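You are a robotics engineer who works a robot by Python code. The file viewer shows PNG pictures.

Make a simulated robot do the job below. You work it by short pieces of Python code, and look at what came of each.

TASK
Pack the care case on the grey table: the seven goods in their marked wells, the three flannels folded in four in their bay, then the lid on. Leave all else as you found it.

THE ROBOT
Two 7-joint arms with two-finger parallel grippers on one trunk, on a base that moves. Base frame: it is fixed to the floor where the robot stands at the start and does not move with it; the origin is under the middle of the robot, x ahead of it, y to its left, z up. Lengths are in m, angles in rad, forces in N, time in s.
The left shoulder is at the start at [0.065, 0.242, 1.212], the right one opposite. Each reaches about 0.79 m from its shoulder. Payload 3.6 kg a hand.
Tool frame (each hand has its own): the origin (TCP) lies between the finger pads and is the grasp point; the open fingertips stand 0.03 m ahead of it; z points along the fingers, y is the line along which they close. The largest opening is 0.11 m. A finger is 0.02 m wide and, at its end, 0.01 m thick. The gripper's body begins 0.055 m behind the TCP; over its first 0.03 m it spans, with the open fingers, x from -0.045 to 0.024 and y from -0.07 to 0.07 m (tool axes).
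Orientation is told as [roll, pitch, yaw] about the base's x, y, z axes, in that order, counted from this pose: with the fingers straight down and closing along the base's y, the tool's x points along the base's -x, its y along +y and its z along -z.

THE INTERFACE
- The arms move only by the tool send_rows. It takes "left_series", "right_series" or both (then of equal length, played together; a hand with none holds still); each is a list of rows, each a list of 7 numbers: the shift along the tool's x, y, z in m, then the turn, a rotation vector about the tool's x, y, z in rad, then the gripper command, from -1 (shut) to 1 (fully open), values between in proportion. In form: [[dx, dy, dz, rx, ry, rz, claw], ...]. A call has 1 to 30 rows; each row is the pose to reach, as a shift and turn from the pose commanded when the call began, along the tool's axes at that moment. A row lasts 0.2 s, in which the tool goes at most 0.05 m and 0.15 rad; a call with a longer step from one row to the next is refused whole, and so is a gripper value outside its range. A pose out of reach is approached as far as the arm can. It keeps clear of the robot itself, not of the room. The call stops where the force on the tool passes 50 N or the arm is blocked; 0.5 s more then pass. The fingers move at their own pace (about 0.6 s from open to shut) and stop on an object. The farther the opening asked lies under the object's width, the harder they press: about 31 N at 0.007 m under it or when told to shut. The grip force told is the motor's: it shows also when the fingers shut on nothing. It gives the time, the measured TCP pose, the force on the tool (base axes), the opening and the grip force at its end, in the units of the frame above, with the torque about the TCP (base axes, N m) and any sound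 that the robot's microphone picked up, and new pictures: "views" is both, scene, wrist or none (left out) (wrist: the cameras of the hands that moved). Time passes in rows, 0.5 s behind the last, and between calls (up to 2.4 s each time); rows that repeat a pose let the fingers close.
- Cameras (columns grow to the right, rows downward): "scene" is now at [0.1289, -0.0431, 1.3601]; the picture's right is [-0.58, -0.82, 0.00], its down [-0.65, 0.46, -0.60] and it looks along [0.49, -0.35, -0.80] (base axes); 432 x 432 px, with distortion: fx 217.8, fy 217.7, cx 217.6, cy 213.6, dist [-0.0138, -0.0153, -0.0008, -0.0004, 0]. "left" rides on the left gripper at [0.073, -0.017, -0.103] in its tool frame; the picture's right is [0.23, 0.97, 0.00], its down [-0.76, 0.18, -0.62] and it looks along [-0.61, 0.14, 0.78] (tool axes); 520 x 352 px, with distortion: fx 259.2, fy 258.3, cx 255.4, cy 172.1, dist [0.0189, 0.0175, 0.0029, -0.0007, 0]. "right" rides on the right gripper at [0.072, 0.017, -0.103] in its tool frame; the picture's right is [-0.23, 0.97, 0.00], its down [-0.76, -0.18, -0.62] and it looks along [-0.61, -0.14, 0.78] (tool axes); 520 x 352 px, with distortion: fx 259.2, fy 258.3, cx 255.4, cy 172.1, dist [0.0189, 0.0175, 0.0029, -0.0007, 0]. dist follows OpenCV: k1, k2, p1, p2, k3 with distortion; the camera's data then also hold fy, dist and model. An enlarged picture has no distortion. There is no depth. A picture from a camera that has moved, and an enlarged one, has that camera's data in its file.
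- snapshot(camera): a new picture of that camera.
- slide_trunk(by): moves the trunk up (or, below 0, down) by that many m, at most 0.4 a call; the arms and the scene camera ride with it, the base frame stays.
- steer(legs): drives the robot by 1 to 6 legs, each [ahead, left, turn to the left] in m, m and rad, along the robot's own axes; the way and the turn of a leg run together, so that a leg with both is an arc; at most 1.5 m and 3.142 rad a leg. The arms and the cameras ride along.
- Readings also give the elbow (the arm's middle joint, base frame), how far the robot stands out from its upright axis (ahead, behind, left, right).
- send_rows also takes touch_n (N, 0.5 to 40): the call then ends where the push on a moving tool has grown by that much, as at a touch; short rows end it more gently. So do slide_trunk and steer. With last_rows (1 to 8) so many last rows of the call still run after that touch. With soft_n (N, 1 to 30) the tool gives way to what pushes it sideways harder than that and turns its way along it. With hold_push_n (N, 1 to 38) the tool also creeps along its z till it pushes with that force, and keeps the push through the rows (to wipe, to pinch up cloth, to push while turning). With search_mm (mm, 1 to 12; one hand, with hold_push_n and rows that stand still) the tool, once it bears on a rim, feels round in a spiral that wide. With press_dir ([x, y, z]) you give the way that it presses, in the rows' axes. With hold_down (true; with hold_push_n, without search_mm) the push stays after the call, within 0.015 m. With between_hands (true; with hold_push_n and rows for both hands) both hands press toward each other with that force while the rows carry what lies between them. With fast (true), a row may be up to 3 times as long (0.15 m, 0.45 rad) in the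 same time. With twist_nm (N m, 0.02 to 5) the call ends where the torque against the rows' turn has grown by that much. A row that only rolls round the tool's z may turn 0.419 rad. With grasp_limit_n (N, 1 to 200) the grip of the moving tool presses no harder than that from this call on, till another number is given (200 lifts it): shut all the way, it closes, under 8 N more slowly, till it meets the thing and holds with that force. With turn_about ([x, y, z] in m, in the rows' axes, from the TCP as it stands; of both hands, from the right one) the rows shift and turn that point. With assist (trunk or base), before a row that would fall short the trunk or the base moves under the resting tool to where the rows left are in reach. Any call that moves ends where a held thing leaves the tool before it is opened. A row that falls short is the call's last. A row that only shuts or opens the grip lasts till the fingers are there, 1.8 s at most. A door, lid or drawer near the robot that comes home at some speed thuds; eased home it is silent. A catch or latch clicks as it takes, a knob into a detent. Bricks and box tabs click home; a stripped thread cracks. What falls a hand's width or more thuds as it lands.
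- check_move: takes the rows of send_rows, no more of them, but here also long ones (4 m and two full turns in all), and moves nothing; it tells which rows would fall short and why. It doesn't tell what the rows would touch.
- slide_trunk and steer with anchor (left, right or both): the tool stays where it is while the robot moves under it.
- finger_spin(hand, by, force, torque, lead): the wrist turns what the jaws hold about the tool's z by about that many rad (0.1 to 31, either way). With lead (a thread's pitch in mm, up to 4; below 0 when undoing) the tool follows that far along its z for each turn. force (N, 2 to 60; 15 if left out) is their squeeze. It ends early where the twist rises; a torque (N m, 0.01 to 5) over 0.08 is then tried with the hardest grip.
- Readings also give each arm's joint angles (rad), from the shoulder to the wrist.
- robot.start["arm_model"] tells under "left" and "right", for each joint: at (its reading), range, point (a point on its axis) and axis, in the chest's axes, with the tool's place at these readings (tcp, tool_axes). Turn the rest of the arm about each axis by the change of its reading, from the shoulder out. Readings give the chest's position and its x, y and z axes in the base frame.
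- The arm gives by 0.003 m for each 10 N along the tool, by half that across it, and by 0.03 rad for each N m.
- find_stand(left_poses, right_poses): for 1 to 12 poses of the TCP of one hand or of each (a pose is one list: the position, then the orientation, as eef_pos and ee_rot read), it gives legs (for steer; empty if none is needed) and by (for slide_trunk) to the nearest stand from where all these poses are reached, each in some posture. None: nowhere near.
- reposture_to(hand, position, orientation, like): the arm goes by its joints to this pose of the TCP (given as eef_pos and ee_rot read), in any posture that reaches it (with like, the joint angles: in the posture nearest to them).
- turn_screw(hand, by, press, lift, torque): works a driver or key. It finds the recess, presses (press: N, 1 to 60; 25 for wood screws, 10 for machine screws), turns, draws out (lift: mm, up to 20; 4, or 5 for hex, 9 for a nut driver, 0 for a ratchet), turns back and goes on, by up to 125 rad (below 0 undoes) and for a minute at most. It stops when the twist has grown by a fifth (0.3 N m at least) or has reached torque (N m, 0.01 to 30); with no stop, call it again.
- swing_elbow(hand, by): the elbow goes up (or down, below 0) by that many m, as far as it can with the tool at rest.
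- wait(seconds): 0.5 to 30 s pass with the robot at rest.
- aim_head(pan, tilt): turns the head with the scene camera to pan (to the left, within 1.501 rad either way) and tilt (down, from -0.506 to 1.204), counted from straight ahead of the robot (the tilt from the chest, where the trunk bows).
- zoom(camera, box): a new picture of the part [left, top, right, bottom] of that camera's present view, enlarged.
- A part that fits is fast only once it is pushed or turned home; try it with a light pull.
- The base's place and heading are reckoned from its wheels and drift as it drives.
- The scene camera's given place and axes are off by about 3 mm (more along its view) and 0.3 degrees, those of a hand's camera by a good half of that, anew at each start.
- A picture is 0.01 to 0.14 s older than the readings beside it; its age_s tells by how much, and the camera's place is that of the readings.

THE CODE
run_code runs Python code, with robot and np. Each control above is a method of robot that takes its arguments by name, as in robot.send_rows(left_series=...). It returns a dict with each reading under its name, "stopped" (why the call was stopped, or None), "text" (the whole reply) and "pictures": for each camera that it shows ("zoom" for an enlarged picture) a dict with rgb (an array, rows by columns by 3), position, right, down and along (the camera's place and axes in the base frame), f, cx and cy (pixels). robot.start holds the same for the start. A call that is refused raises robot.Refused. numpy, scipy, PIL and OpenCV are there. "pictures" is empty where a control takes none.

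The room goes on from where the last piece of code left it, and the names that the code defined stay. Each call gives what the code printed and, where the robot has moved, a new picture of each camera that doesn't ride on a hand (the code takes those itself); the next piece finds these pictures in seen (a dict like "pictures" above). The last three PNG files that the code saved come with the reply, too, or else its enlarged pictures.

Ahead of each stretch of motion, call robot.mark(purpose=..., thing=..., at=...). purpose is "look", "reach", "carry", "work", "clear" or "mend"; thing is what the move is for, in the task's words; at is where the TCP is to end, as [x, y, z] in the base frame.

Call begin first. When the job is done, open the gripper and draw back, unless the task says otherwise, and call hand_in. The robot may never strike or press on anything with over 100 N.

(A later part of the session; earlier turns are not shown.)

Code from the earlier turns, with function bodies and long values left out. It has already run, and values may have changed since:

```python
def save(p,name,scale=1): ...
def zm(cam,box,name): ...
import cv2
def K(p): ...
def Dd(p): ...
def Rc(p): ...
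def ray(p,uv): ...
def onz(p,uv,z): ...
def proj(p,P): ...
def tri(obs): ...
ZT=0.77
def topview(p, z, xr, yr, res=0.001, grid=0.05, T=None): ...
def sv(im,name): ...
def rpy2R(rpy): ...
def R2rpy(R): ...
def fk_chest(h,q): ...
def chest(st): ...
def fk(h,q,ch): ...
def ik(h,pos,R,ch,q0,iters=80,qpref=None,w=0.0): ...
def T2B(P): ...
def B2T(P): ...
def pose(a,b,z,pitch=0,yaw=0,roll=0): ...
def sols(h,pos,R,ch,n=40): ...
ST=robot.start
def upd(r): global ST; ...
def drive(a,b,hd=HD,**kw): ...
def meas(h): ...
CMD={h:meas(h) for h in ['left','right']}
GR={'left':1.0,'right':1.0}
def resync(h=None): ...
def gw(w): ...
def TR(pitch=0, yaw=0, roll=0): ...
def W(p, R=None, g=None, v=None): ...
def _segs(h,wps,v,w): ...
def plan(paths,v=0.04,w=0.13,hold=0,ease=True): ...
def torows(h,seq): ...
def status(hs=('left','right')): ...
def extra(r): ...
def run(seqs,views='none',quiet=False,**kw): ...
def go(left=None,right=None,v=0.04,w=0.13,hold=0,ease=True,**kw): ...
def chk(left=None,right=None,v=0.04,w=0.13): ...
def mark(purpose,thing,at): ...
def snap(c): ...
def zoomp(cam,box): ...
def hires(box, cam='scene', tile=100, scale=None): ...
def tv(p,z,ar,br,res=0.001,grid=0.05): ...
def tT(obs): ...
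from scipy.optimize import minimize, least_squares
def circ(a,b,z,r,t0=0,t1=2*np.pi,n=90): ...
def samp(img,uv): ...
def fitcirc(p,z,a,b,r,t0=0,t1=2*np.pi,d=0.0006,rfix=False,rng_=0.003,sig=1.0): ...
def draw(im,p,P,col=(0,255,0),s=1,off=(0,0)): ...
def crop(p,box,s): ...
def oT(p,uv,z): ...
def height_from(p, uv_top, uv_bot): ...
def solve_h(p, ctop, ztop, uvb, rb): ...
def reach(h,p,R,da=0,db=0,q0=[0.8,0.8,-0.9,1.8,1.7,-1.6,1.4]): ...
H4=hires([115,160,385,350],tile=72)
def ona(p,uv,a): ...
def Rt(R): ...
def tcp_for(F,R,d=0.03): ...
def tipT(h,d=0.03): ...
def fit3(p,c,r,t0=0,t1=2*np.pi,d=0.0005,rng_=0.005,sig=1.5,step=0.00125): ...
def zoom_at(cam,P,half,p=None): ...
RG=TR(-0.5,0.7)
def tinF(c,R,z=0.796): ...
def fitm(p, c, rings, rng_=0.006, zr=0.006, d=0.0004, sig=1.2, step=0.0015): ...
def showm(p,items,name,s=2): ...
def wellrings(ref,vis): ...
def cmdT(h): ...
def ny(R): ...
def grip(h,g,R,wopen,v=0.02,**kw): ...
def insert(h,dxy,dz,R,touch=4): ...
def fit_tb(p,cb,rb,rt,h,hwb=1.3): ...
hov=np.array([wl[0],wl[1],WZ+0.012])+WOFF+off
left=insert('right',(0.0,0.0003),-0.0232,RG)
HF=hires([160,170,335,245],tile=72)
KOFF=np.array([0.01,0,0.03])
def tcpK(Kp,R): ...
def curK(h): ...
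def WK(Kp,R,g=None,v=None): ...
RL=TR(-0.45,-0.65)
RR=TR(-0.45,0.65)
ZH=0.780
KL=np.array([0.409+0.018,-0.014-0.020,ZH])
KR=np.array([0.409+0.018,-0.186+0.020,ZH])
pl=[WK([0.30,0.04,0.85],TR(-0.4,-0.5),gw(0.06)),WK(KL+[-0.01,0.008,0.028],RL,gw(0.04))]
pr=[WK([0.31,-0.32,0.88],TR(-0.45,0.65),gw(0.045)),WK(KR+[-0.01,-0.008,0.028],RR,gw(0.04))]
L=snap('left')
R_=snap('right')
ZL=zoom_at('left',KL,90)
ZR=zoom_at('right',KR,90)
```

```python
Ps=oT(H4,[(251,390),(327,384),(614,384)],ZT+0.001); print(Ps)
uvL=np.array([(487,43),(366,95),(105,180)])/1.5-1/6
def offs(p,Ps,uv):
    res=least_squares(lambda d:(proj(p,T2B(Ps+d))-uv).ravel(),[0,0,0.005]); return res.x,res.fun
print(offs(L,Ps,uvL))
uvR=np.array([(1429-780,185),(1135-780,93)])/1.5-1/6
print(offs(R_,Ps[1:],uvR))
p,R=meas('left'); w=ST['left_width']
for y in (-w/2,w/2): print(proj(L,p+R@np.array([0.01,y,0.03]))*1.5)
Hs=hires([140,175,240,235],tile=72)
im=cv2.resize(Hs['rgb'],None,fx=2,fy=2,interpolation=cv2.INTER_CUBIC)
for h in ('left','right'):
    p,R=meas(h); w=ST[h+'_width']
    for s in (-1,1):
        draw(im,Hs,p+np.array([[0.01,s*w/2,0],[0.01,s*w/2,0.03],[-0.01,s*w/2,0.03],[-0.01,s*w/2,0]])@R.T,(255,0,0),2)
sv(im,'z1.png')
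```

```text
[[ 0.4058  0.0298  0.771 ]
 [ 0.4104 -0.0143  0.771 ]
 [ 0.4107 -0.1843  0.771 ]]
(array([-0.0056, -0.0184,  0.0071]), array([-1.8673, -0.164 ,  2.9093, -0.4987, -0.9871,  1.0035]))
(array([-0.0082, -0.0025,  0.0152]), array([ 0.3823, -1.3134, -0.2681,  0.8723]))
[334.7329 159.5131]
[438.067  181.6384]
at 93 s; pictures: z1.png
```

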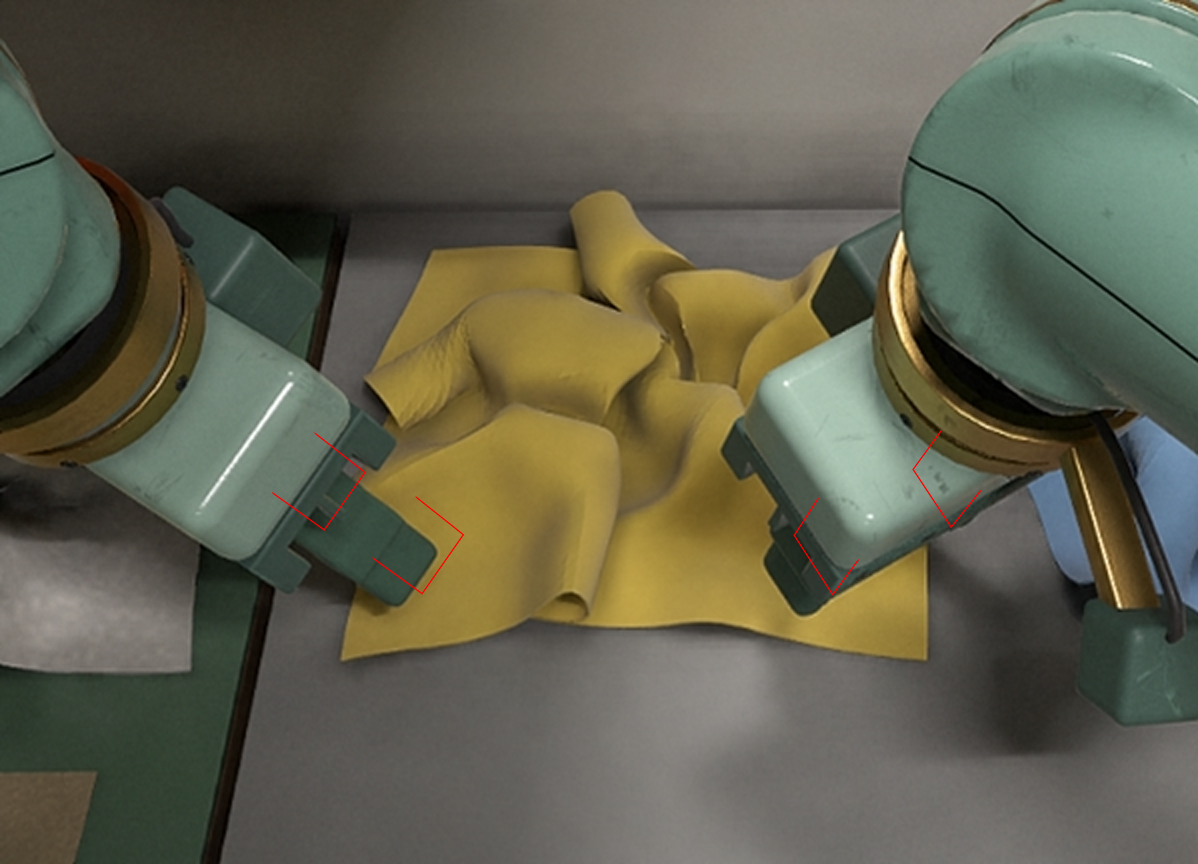

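```python
LOFF=np.array([-0.006,-0.016,0.008]); ROFF=np.array([-0.002,-0.001,0.010])
KL=np.array([0.421,-0.0535,0.785]); KR=np.array([0.423,-0.1635,0.787])
mark("reach","yellow flannel's near corners",tcpK(KR,RR))
go(left=[WK(KL,RL)],right=[WK(KR,RR)],v=0.02)
def pinch(hs,force=4,n=3,**kw):
    seqs={h:[(CMD[h][0],CMD[h][1],GR[h])]*n+[(CMD[h][0],CMD[h][1],-1.0)] for h in hs}
    d=CMD[hs[0]][1].T@np.array([0,0,-1.0])
    r=run(seqs,hold_push_n=force,press_dir=[float(x) for x in d],**kw)
    for h in hs: print(h,'K',curK(h))
    return r
mark("work","yellow flannel's near corners (pinch)",tcpK(KR-[0,0,0.006],RR))
r=pinch(['left','right'])
def both(name='lr.png',half=90,d=0.03):
    ims=[]
    for h in ('left','right'):
        ims.append(cv2.resize(zoom_at(h,tipT(h,d),half)['rgb'],None,fx=1.5,fy=1.5,interpolation=cv2.INTER_CUBIC))
    sv(np.hstack(ims),name)
both()
```

```text
L T [ 0.4171 -0.0527  0.8165] rpy [ 0.    -0.449 -0.653] F [-0.1  0.3  0.1] w 0.039 gf 0.2 q [ 1.12  0.38 -1.24  1.06  1.36 -1.1   0.28] elb [0.11 0.14 1.05]
R T [ 0.4191 -0.1665  0.8188] rpy [ 0.004 -0.452  0.649] F [-0.4 -0.2 -0.1] w 0.0416 gf 0.0 q [ 1.05 -0.12 -0.87  0.69  0.96 -1.2   0.29] elb [ 0.11 -0.37  1.04]
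  >> left joints allow a turn about the tool's z of: [3.316, -2.793]
  >> right joints allow a turn about the tool's z of: [2.967, -3.316]
L T [ 0.4169 -0.0522  0.813 ] rpy [ 0.005 -0.452 -0.652] F [0.5 0.5 3.6] w 0.0019 gf 31.5 q [ 1.11  0.37 -1.24  1.05  1.35 -1.09  0.28] elb [0.11 0.14 1.05]
R T [ 0.4191 -0.1661  0.8154] rpy [-0.001 -0.456  0.654] F [-1.1 -0.3  5.6] w 0.0019 gf 20.2 q [ 1.06 -0.13 -0.87  0.66  0.95 -1.18  0.27] elb [ 0.11 -0.37  1.04]
  >> left joints allow a turn about the tool's z of: [3.316, -2.793]
  >> right joints allow a turn about the tool's z of: [2.967, -3.316]
left K [ 0.4202 -0.0546  0.7816]
right K [ 0.4225 -0.1635  0.7841]
at 96 s; pictures: scene, lr.png
```

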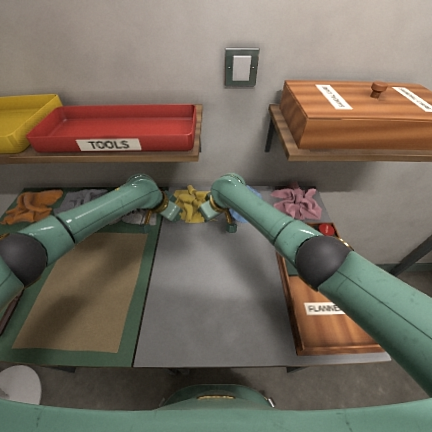

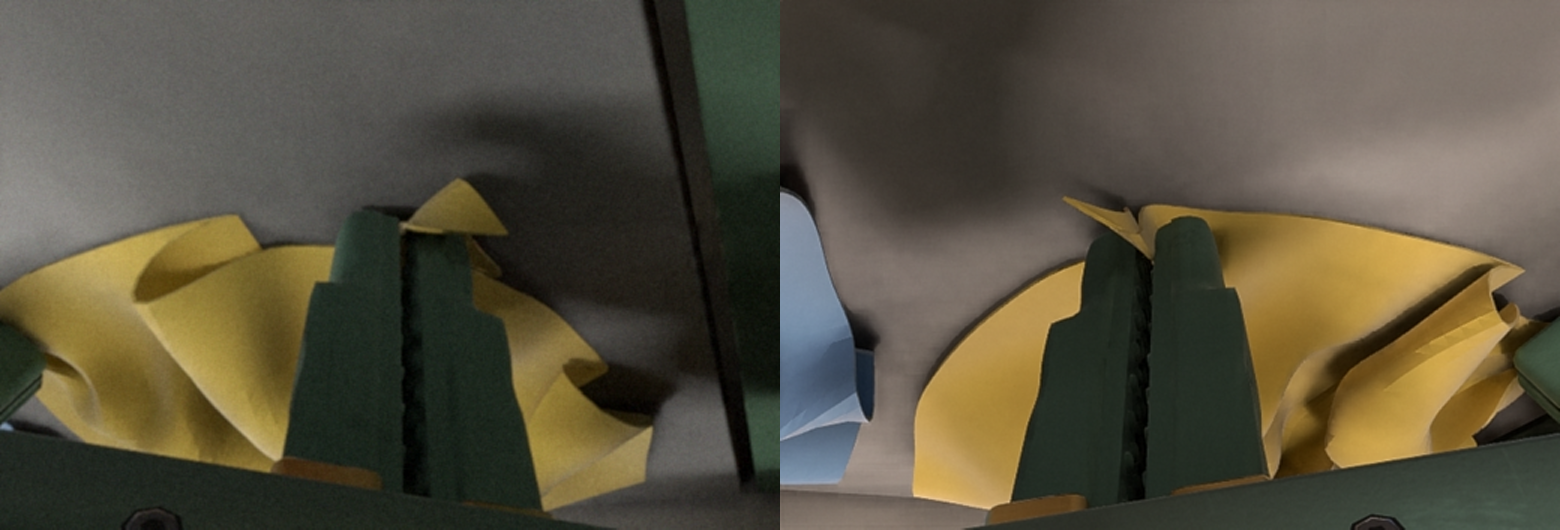

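```python
LOFF=np.array([-0.006,-0.016,0.0105]); ROFF=np.array([-0.002,-0.001,0.013]); OFF={'left':LOFF,'right':ROFF}
def WS(h,Kp,R,g=None,v=None): return WK(np.array(Kp,float)+OFF[h],R,g,v)
def KS(h): return curK(h)-OFF[h]
def pair(pts,RL,RR,g=None):
    # pts: (a, b centre, height over table, separation[, v])
    Lp=[WS('left',[p[0],p[1]+p[3]/2,ZT+p[2]],RL,g,p[4] if len(p)>4 else None) for p in pts]
    Rp=[WS('right',[p[0],p[1]-p[3]/2,ZT+p[2]],RR,g,p[4] if len(p)>4 else None) for p in pts]
    return dict(left=Lp,right=Rp)
print(KS('left'),KS('right'))
mark("carry","yellow flannel (spread it)",tcpK([0.19,-0.25,0.98],RR))
go(**pair([(0.39,-0.10,0.025,0.135),(0.31,-0.11,0.07,0.155),(0.19,-0.16,0.20,0.175)],RL,RR),v=0.03)
both(half=170)
Hs=hires([130,190,310,360],tile=100); save(Hs,'z1.png')
```

```text
[ 0.4262 -0.0386  0.7711] [ 0.4245 -0.1625  0.7711]
L T [ 0.1823 -0.0854  1.0113] rpy [-0.005 -0.45  -0.646] F [ 0.1  0.5 -0.1] w 0.0016 gf 31.3 q [ 1.33  0.75 -1.29  2.38  1.61 -1.8   1.47] elb [0.09 0.25 1.13]
R T [ 0.1857 -0.2506  1.0141] rpy [ 0.    -0.445  0.646] F [-0.2  0.4  0. ] w 0.0019 gf 20.2 q [ 0.94  0.43 -0.89  2.31  1.76 -2.43  1.64] elb [ 0.08 -0.54  1.02]
  >> left joints allow a turn about the tool's z of: [4.363, -1.396]
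  >> right joints allow a turn about the tool's z of: [1.396, -4.712]
at 99 s; pictures: scene, lr.png, z1.png
```

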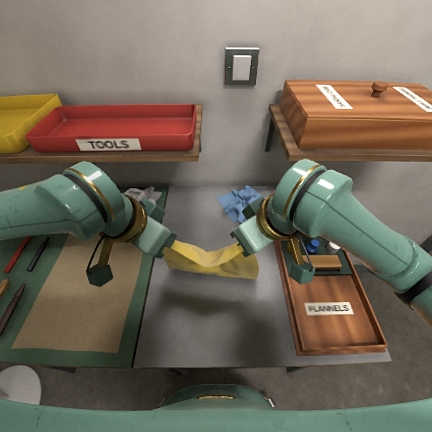

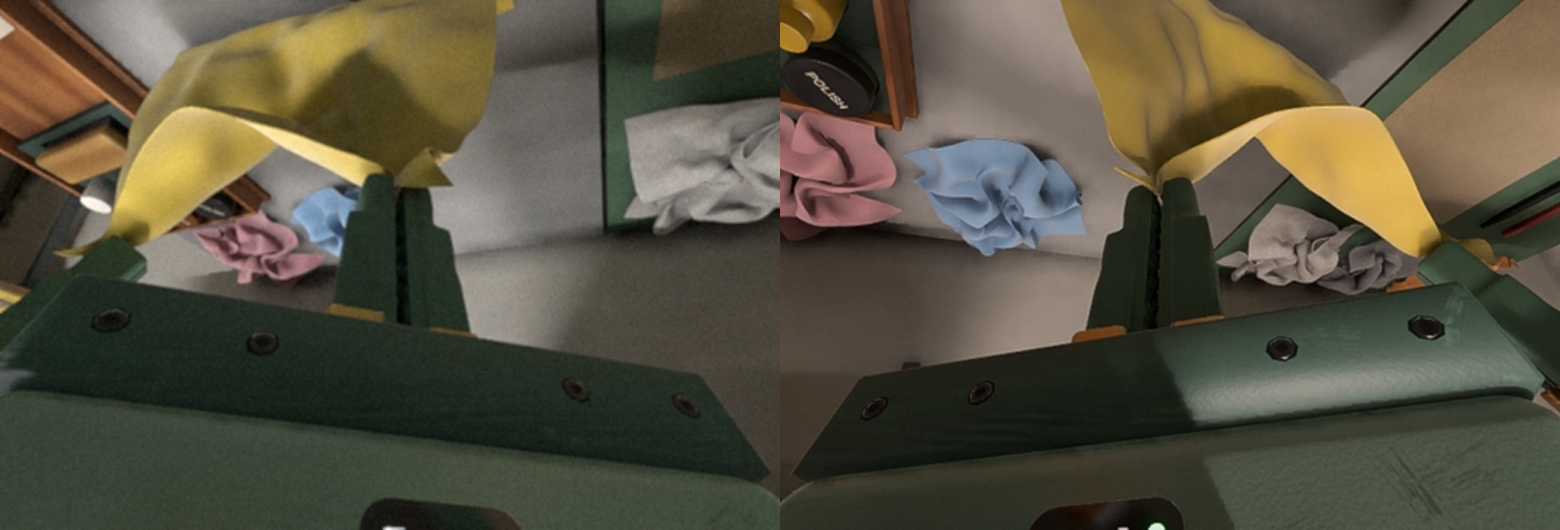

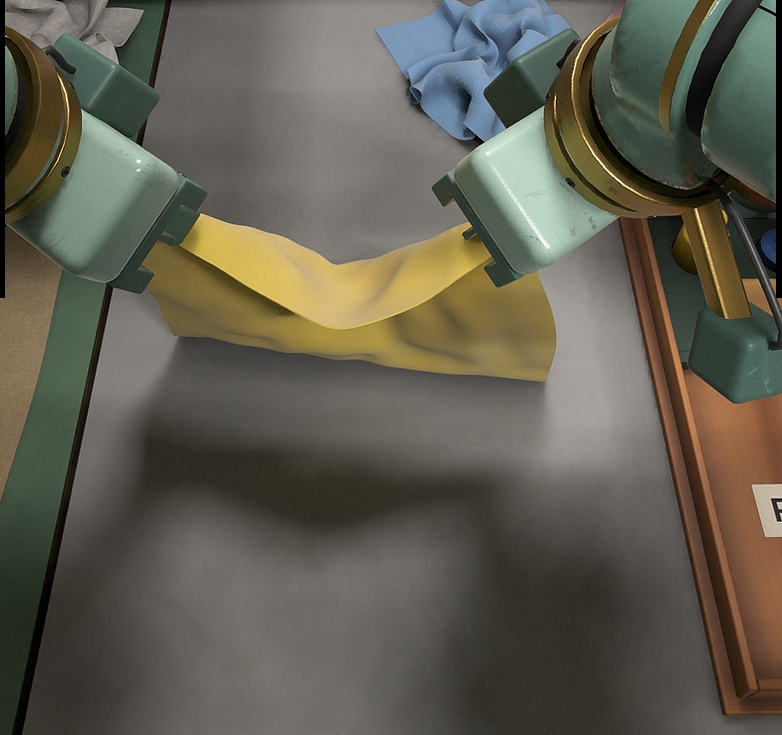

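```python
P=oT(Hs,[(175,336),(547,381)],ZT+0.01); print(P,np.linalg.norm(P[0]-P[1]))
L=snap('left'); R_=snap('right')
sv(np.hstack([cv2.resize(L['rgb'],None,fx=1.5,fy=1.5),cv2.resize(R_['rgb'],None,fx=1.5,fy=1.5)]),'lr.png')
```

```text
[[ 0.235  -0.0447  0.78  ]
 [ 0.2028 -0.2962  0.78  ]] 0.2535611347638723
at 99 s; pictures: lr.png
```

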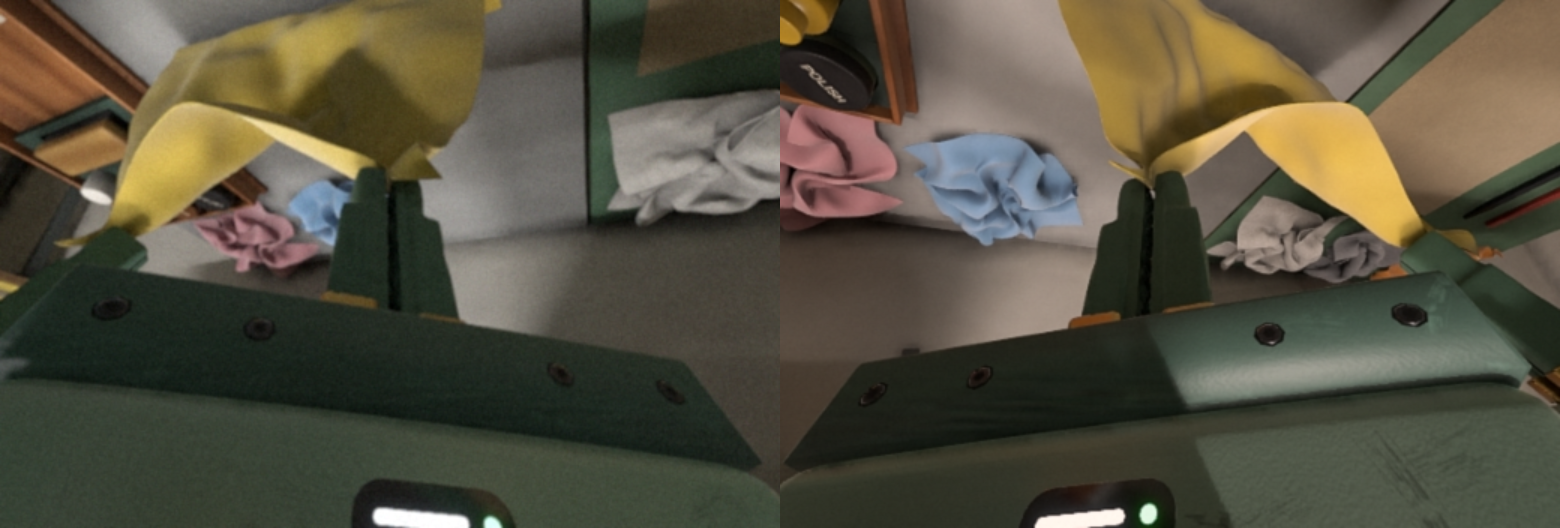

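```python
RL2=TR(-0.75,-0.65); RR2=TR(-0.75,0.65)
pp=pair([(0.15,-0.175,0.27,0.212)],RL2,RR2)
chk(**pp)
mark("carry","yellow flannel (let it hang)",tcpK([0.15,-0.28,1.05],RR2))
go(**pp,v=0.025,w=0.08)
both(half=170)
Hs=hires([130,190,310,360],tile=100); save(Hs,'z1.png')
```

```text
CHECK 4 rows: left hand would fall short: row 2, 3, 4 (row 2: joint 4 at its end (1 is at the shoulder); short by 0.012 m and 0.035 rad; the last pose is in reach with the trunk moved by 0.15 m; with assist the robot looks for a place from which the rows are in reach)
right hand would fall short: row 3, 4 (row 3: joint 4 at its end (1 is at the shoulder); short by 0.032 m and 0.105 rad; the last pose is in reach with the trunk moved by 0.15 m; with assist the robot looks for a place from which the rows are in reach)
L T [ 0.1654 -0.0824  1.0374] rpy [-0.006 -0.557 -0.646] F [ 0.2 -0.2  0. ] w 0.0016 gf 31.2 q [ 1.34  0.81 -1.25  2.51  1.57 -1.79  1.53] elb [0.08 0.26 1.14]
R T [ 0.1635 -0.2694  1.0488] rpy [ 0.002 -0.597  0.645] F [-0.3 -0.  -0.1] w 0.0019 gf 20.3 q [ 0.92  0.5  -0.8   2.51  1.75 -2.42  1.67] elb [ 0.07 -0.56  1.02]
  >> left hand out of reach, approached as far as the arm can: row 3 (row 3: joint 4 at its end (1 is at the shoulder); short by 0.022 m and 0.07 rad)
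  >> right hand out of reach, approached as far as the arm can: row 3 (row 3: joint 4 at its end (1 is at the shoulder); short by 0.013 m and 0.035 rad)
  >> left joints allow a turn about the tool's z of: [4.538, -1.396]
  >> right joints allow a turn about the tool's z of: [1.396, -4.712]
at 102 s; pictures: scene, lr.png, z1.png
```

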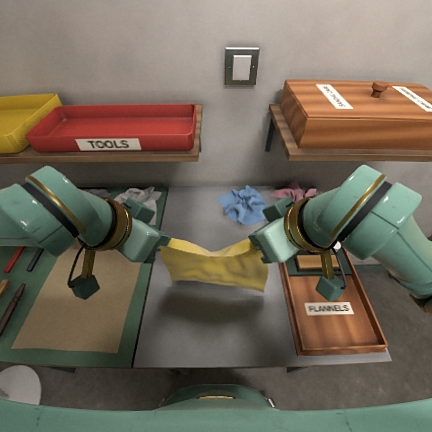

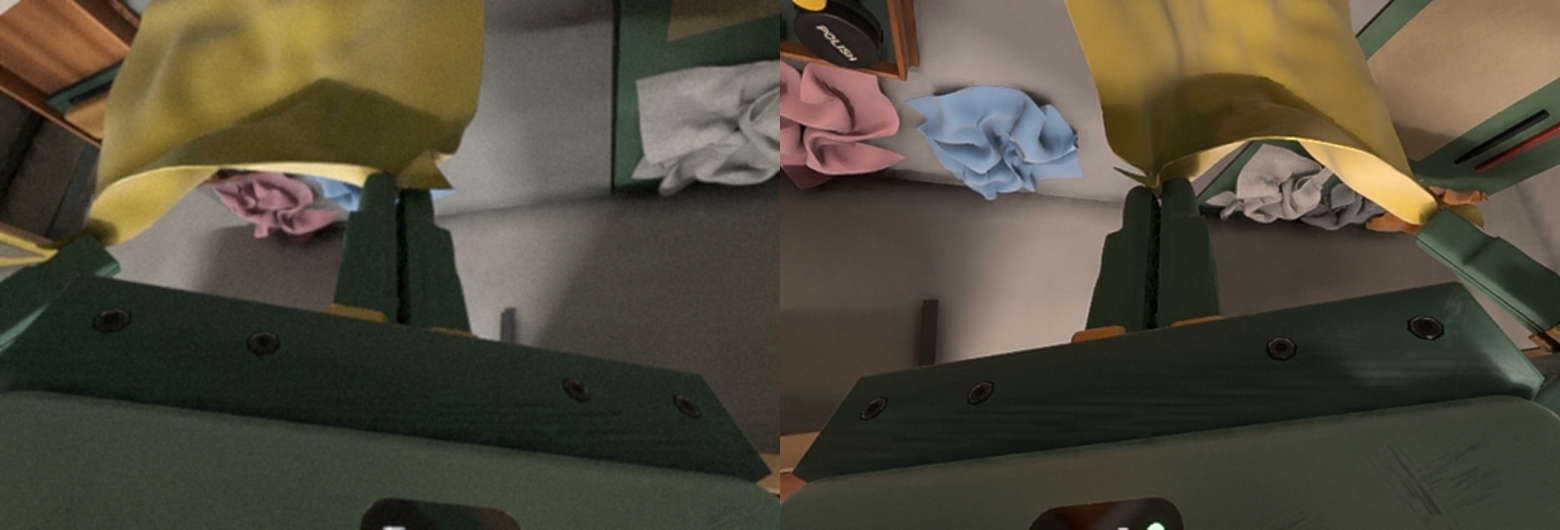

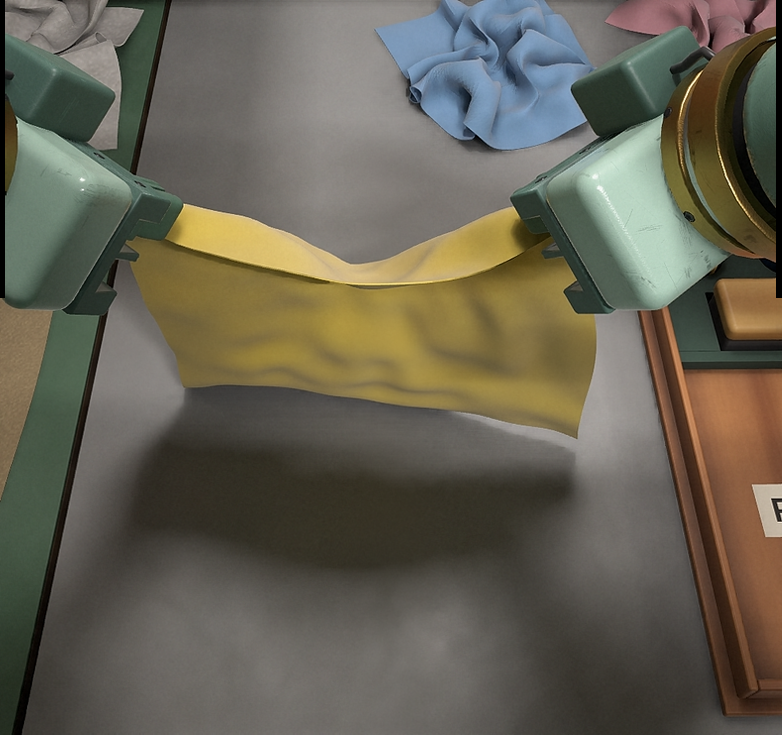

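```python
def safe(left=None,right=None,v=0.04,w=0.13,**kw):
    r=chk(left=left,right=right,v=v,w=w)
    if 'fall short' in r['text']: raise RuntimeError('not in reach')
    return go(left=left,right=right,v=v,w=w,**kw)
print(KS('left')-[0,0,ZT],KS('right')-[0,0,ZT])
RL2=TR(-0.55,-0.65); RR2=TR(-0.55,0.65)
pp=pair([(0.195,-0.175,0.262,0.214),(0.225,-0.175,0.232,0.216),(0.28,-0.175,0.185,0.216),(0.335,-0.175,0.135,0.216)],RL2,RR2)
mark("work","yellow flannel (lay its lower half down)",tcpK([0.335,-0.283,0.918],RR2))
safe(**pp,v=0.018,w=0.08)
Hs=hires([130,190,310,360],tile=72); save(Hs,'z1.png')
sv(tv(Hs,ZT+0.002,(0.08,0.42),(-0.36,0.0),0.0004,0.05),'t.png')
```

```text
[ 0.1772 -0.0709  0.2261] [ 0.1724 -0.2632  0.2354]
CHECK 14 rows: every row is in reach
L T [ 0.3229 -0.0823  0.9474] rpy [-0.016 -0.564 -0.646] F [-0.1 -7.6 -0.4] w 0.0016 gf 31.1 q [ 1.15  0.65 -1.19  1.85  1.33 -1.41  0.87] elb [0.09 0.22 1.08]
R T [ 0.3276 -0.2858  0.9488] rpy [ 0.014 -0.555  0.648] F [ 0.2  7.7 -0.1] w 0.0019 gf 20.4 q [ 0.72  0.28 -0.53  1.82  1.23 -1.96  0.68] elb [ 0.04 -0.5   0.97]
  >> left joints allow a turn about the tool's z of: [4.014, -2.269]
  >> right joints allow a turn about the tool's z of: [2.443, -3.84]
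at 105 s; pictures: scene, z1.png, t.png
```

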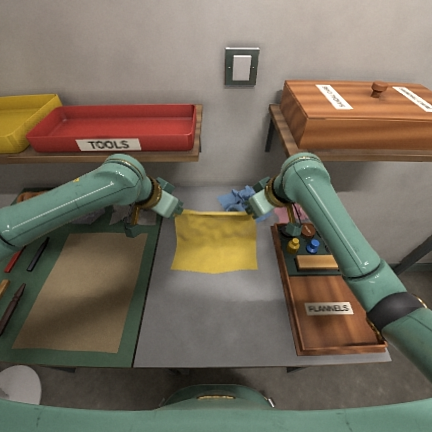

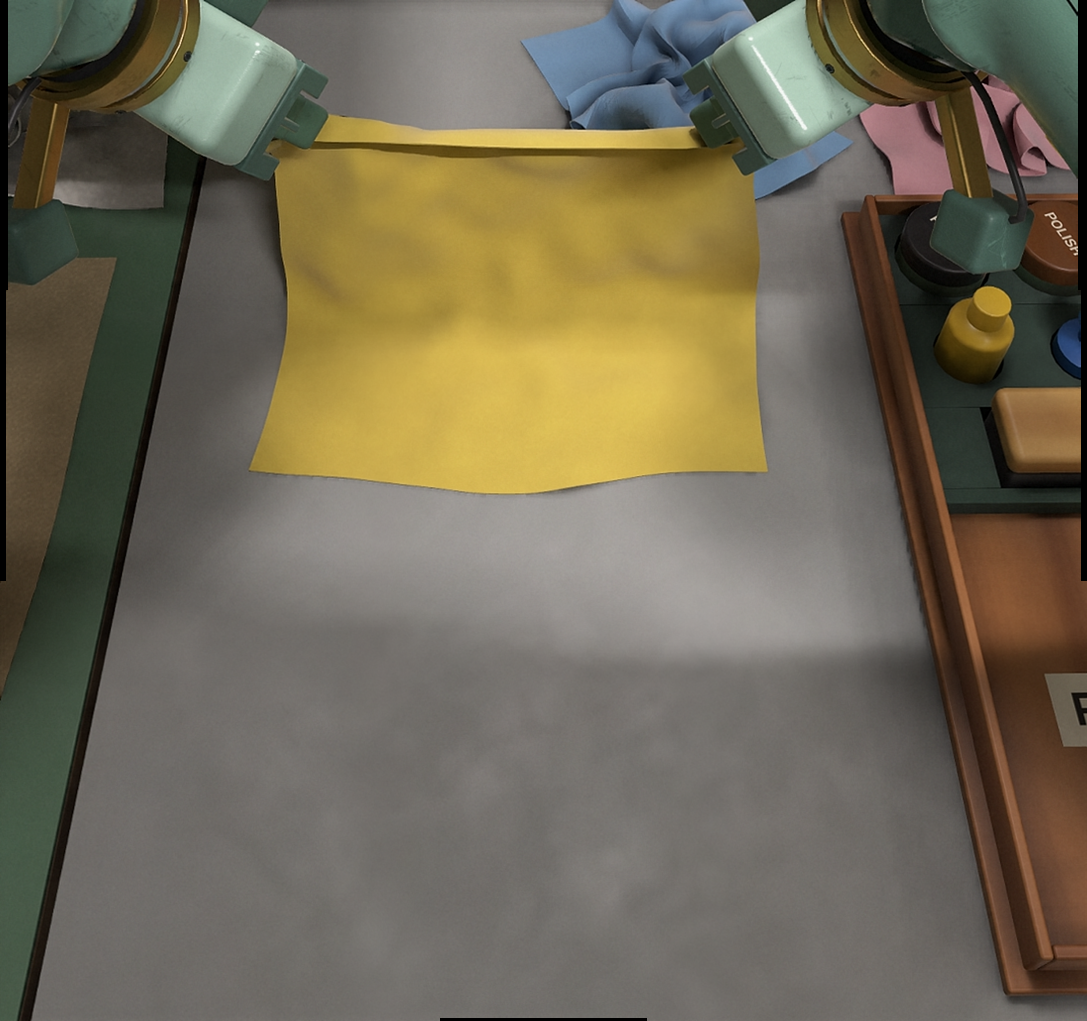

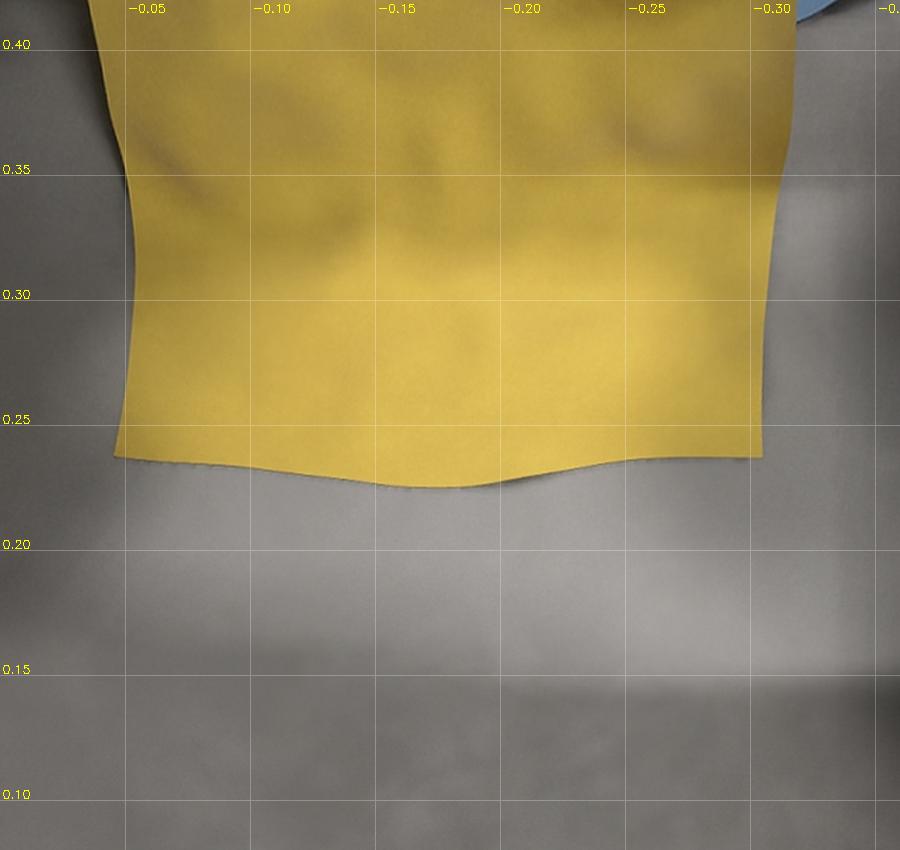

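```python
pp=pair([(0.338,-0.1755,0.112,0.208),(0.315,-0.1755,0.085,0.207),(0.278,-0.1755,0.042,0.207),(0.253,-0.1755,0.007,0.207,0.012)],RL,RR)
mark("work","yellow flannel (first fold)",tcpK([0.253,-0.279,0.79],RR))
safe(**pp,v=0.018,w=0.05)
Hs=hires([150,200,280,300],tile=72); save(Hs,'z1.png',1.5)
both(half=110)
```

```text
CHECK 12 rows: every row is in reach
L T [ 0.2436 -0.0871  0.8192] rpy [-0.003 -0.461 -0.65 ] F [ 0.  -2.4  0.1] w 0.0016 gf 31.0 q [ 0.9   0.64 -1.32  1.88  1.02 -1.32  0.96] elb [0.05 0.22 1.02]
R T [ 0.247  -0.2815  0.8213] rpy [ 0.007 -0.45   0.645] F [-0.   3.2  0.1] w 0.0019 gf 20.8 q [ 0.42  0.33 -0.65  1.87  0.95 -1.72  0.61] elb [-0.04 -0.51  0.93]
  >> left joints allow a turn about the tool's z of: [4.712, -2.793]
  >> right joints allow a turn about the tool's z of: [1.571, -4.712]
at 108 s; pictures: scene, z1.png, lr.png
```

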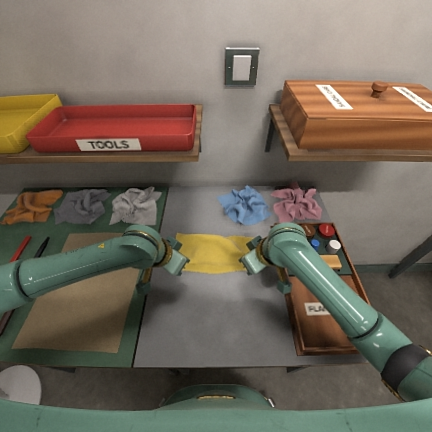

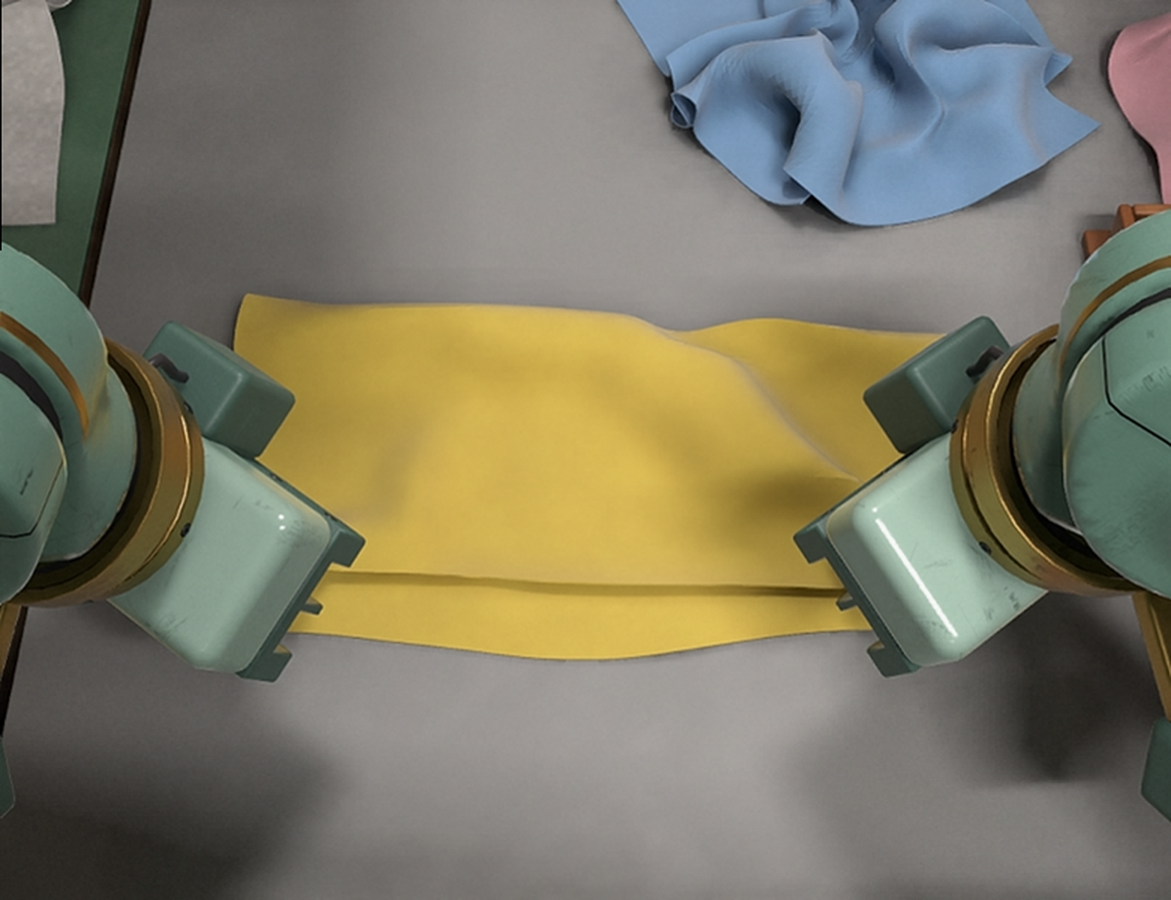

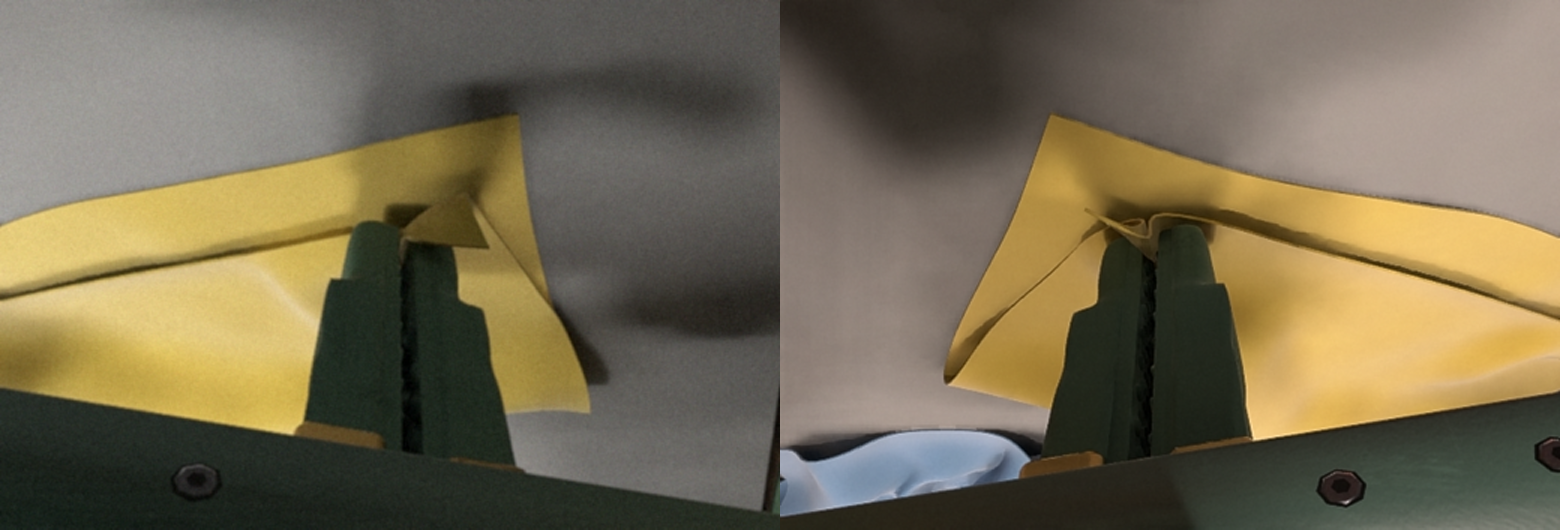

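```python
ZL=zoom_at('left',tipT('left'),110); ZR=zoom_at('right',tipT('right'),110)
def tvh(h,p,z,ar,br,res=0.0002,grid=0.01): return topview(p,z,ar,br,res,grid,T=lambda P:T2B(P+OFF[h]))
sv(np.hstack([tvh('left',ZL,ZT+0.003,(0.21,0.33),(-0.15,-0.02)),tvh('right',ZR,ZT+0.003,(0.21,0.33),(-0.33,-0.20))]),'t.png')
sv(tv(Hs,ZT+0.003,(0.19,0.42),(-0.33,-0.02),0.0003,0.02),'t2.png')
```

```text
at 108 s; pictures: t.png, t2.png
```

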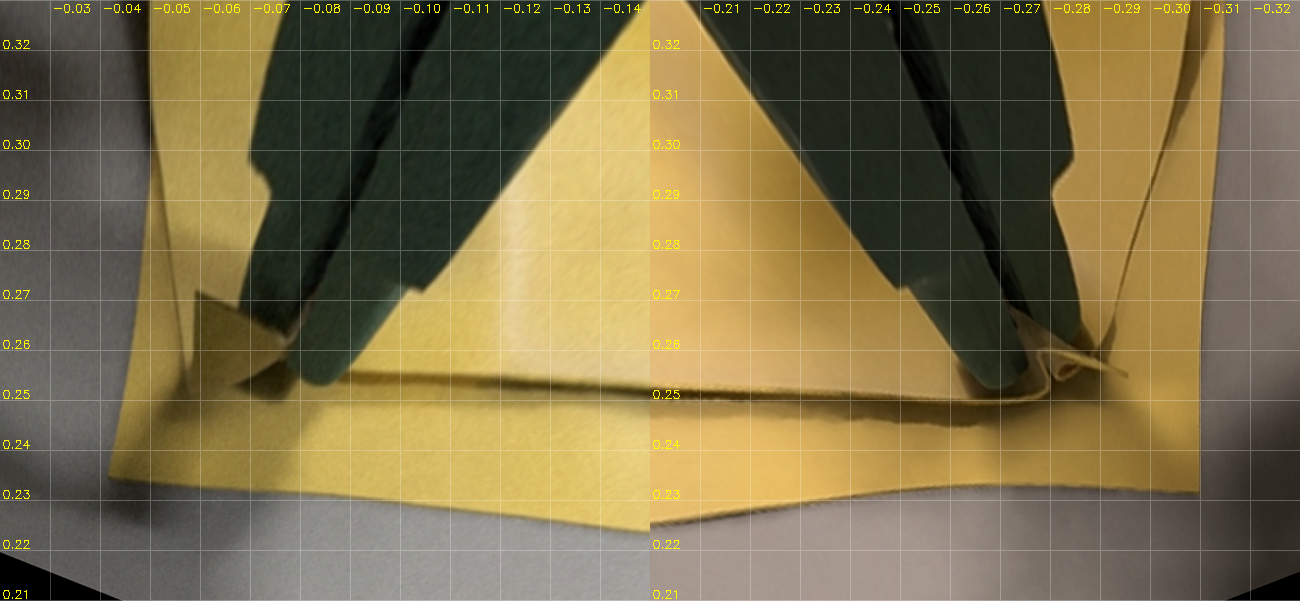

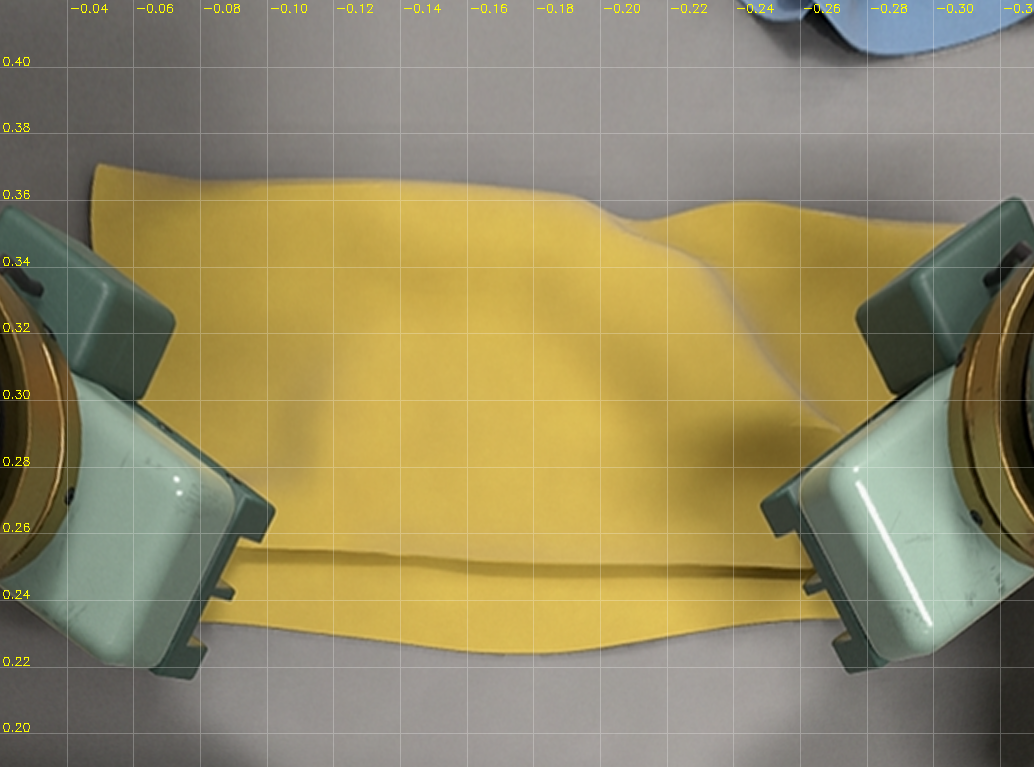

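```python
kl=np.array([0.236,-0.072,ZT+0.004]); kr=np.array([0.240,-0.279,ZT+0.004])
mark("work","yellow flannel (first fold)",tcpK(kr+ROFF,RR))
go(left=[WS('left',kl+[0.002,0,0.003],RL),WS('left',kl,RL)],right=[WS('right',kr+[0.002,0,0.003],RR),WS('right',kr,RR)],v=0.008,ease=False)
mark("clear","yellow flannel",tcpK(kr+ROFF+[0,-0.03,0.07],RR))
go(left=[WS('left',kl,RL,gw(0.04))],right=[WS('right',kr,RR,gw(0.04))],ease=False,quiet=True)
go(left=[WS('left',kl+[0,0.003,0.025],RL,v=0.02),WS('left',kl+[0,0.045,0.07],RL)],right=[WS('right',kr+[0,-0.003,0.025],RR,v=0.02),WS('right',kr+[0,-0.045,0.07],RR)],v=0.03)
Hs=hires([150,200,280,300],tile=72); save(Hs,'z1.png',1.5)
sv(tv(Hs,ZT+0.003,(0.19,0.42),(-0.33,-0.02),0.0003,0.02),'t2.png')
both(half=170)
```

```text
L T [ 0.2273 -0.0872  0.8162] rpy [-0.002 -0.461 -0.652] F [ 0.4 -2.2  0.1] w 0.0016 gf 30.9 q [ 0.87  0.66 -1.33  1.93  0.99 -1.34  1.  ] elb [0.04 0.22 1.02]
R T [ 0.2343 -0.2817  0.8183] rpy [ 0.005 -0.45   0.645] F [-0.1  2.7  0.3] w 0.0019 gf 20.3 q [ 0.39  0.34 -0.65  1.9   0.94 -1.72  0.63] elb [-0.05 -0.52  0.93]
  >> left joints allow a turn about the tool's z of: [4.887, -2.793]
  >> right joints allow a turn about the tool's z of: [1.571, -4.887]
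  >> left joints allow a turn about the tool's z of: [4.887, -2.793]
  >> right joints allow a turn about the tool's z of: [1.571, -4.887]
L T [ 0.2271 -0.0412  0.886 ] rpy [ 0.006 -0.454 -0.653] F [ 0.3  0.2 -0.1] w 0.0397 gf 0.1 q [ 0.97  0.83 -1.26  2.12  1.2  -1.44  1.  ] elb [0.03 0.27 1.06]
R T [ 0.2343 -0.3274  0.8878] rpy [ 0.004 -0.45   0.649] F [-0.1  0.1 -0.2] w 0.04 gf 0.0 q [ 0.43  0.44 -0.52  2.09  1.22 -1.98  0.75] elb [-0.04 -0.55  0.94]
  >> left joints allow a turn about the tool's z of: [4.189, -2.094]
  >> right joints allow a turn about the tool's z of: [2.443, -4.014]
at 111 s; pictures: scene, z1.png, t2.png, lr.png
```

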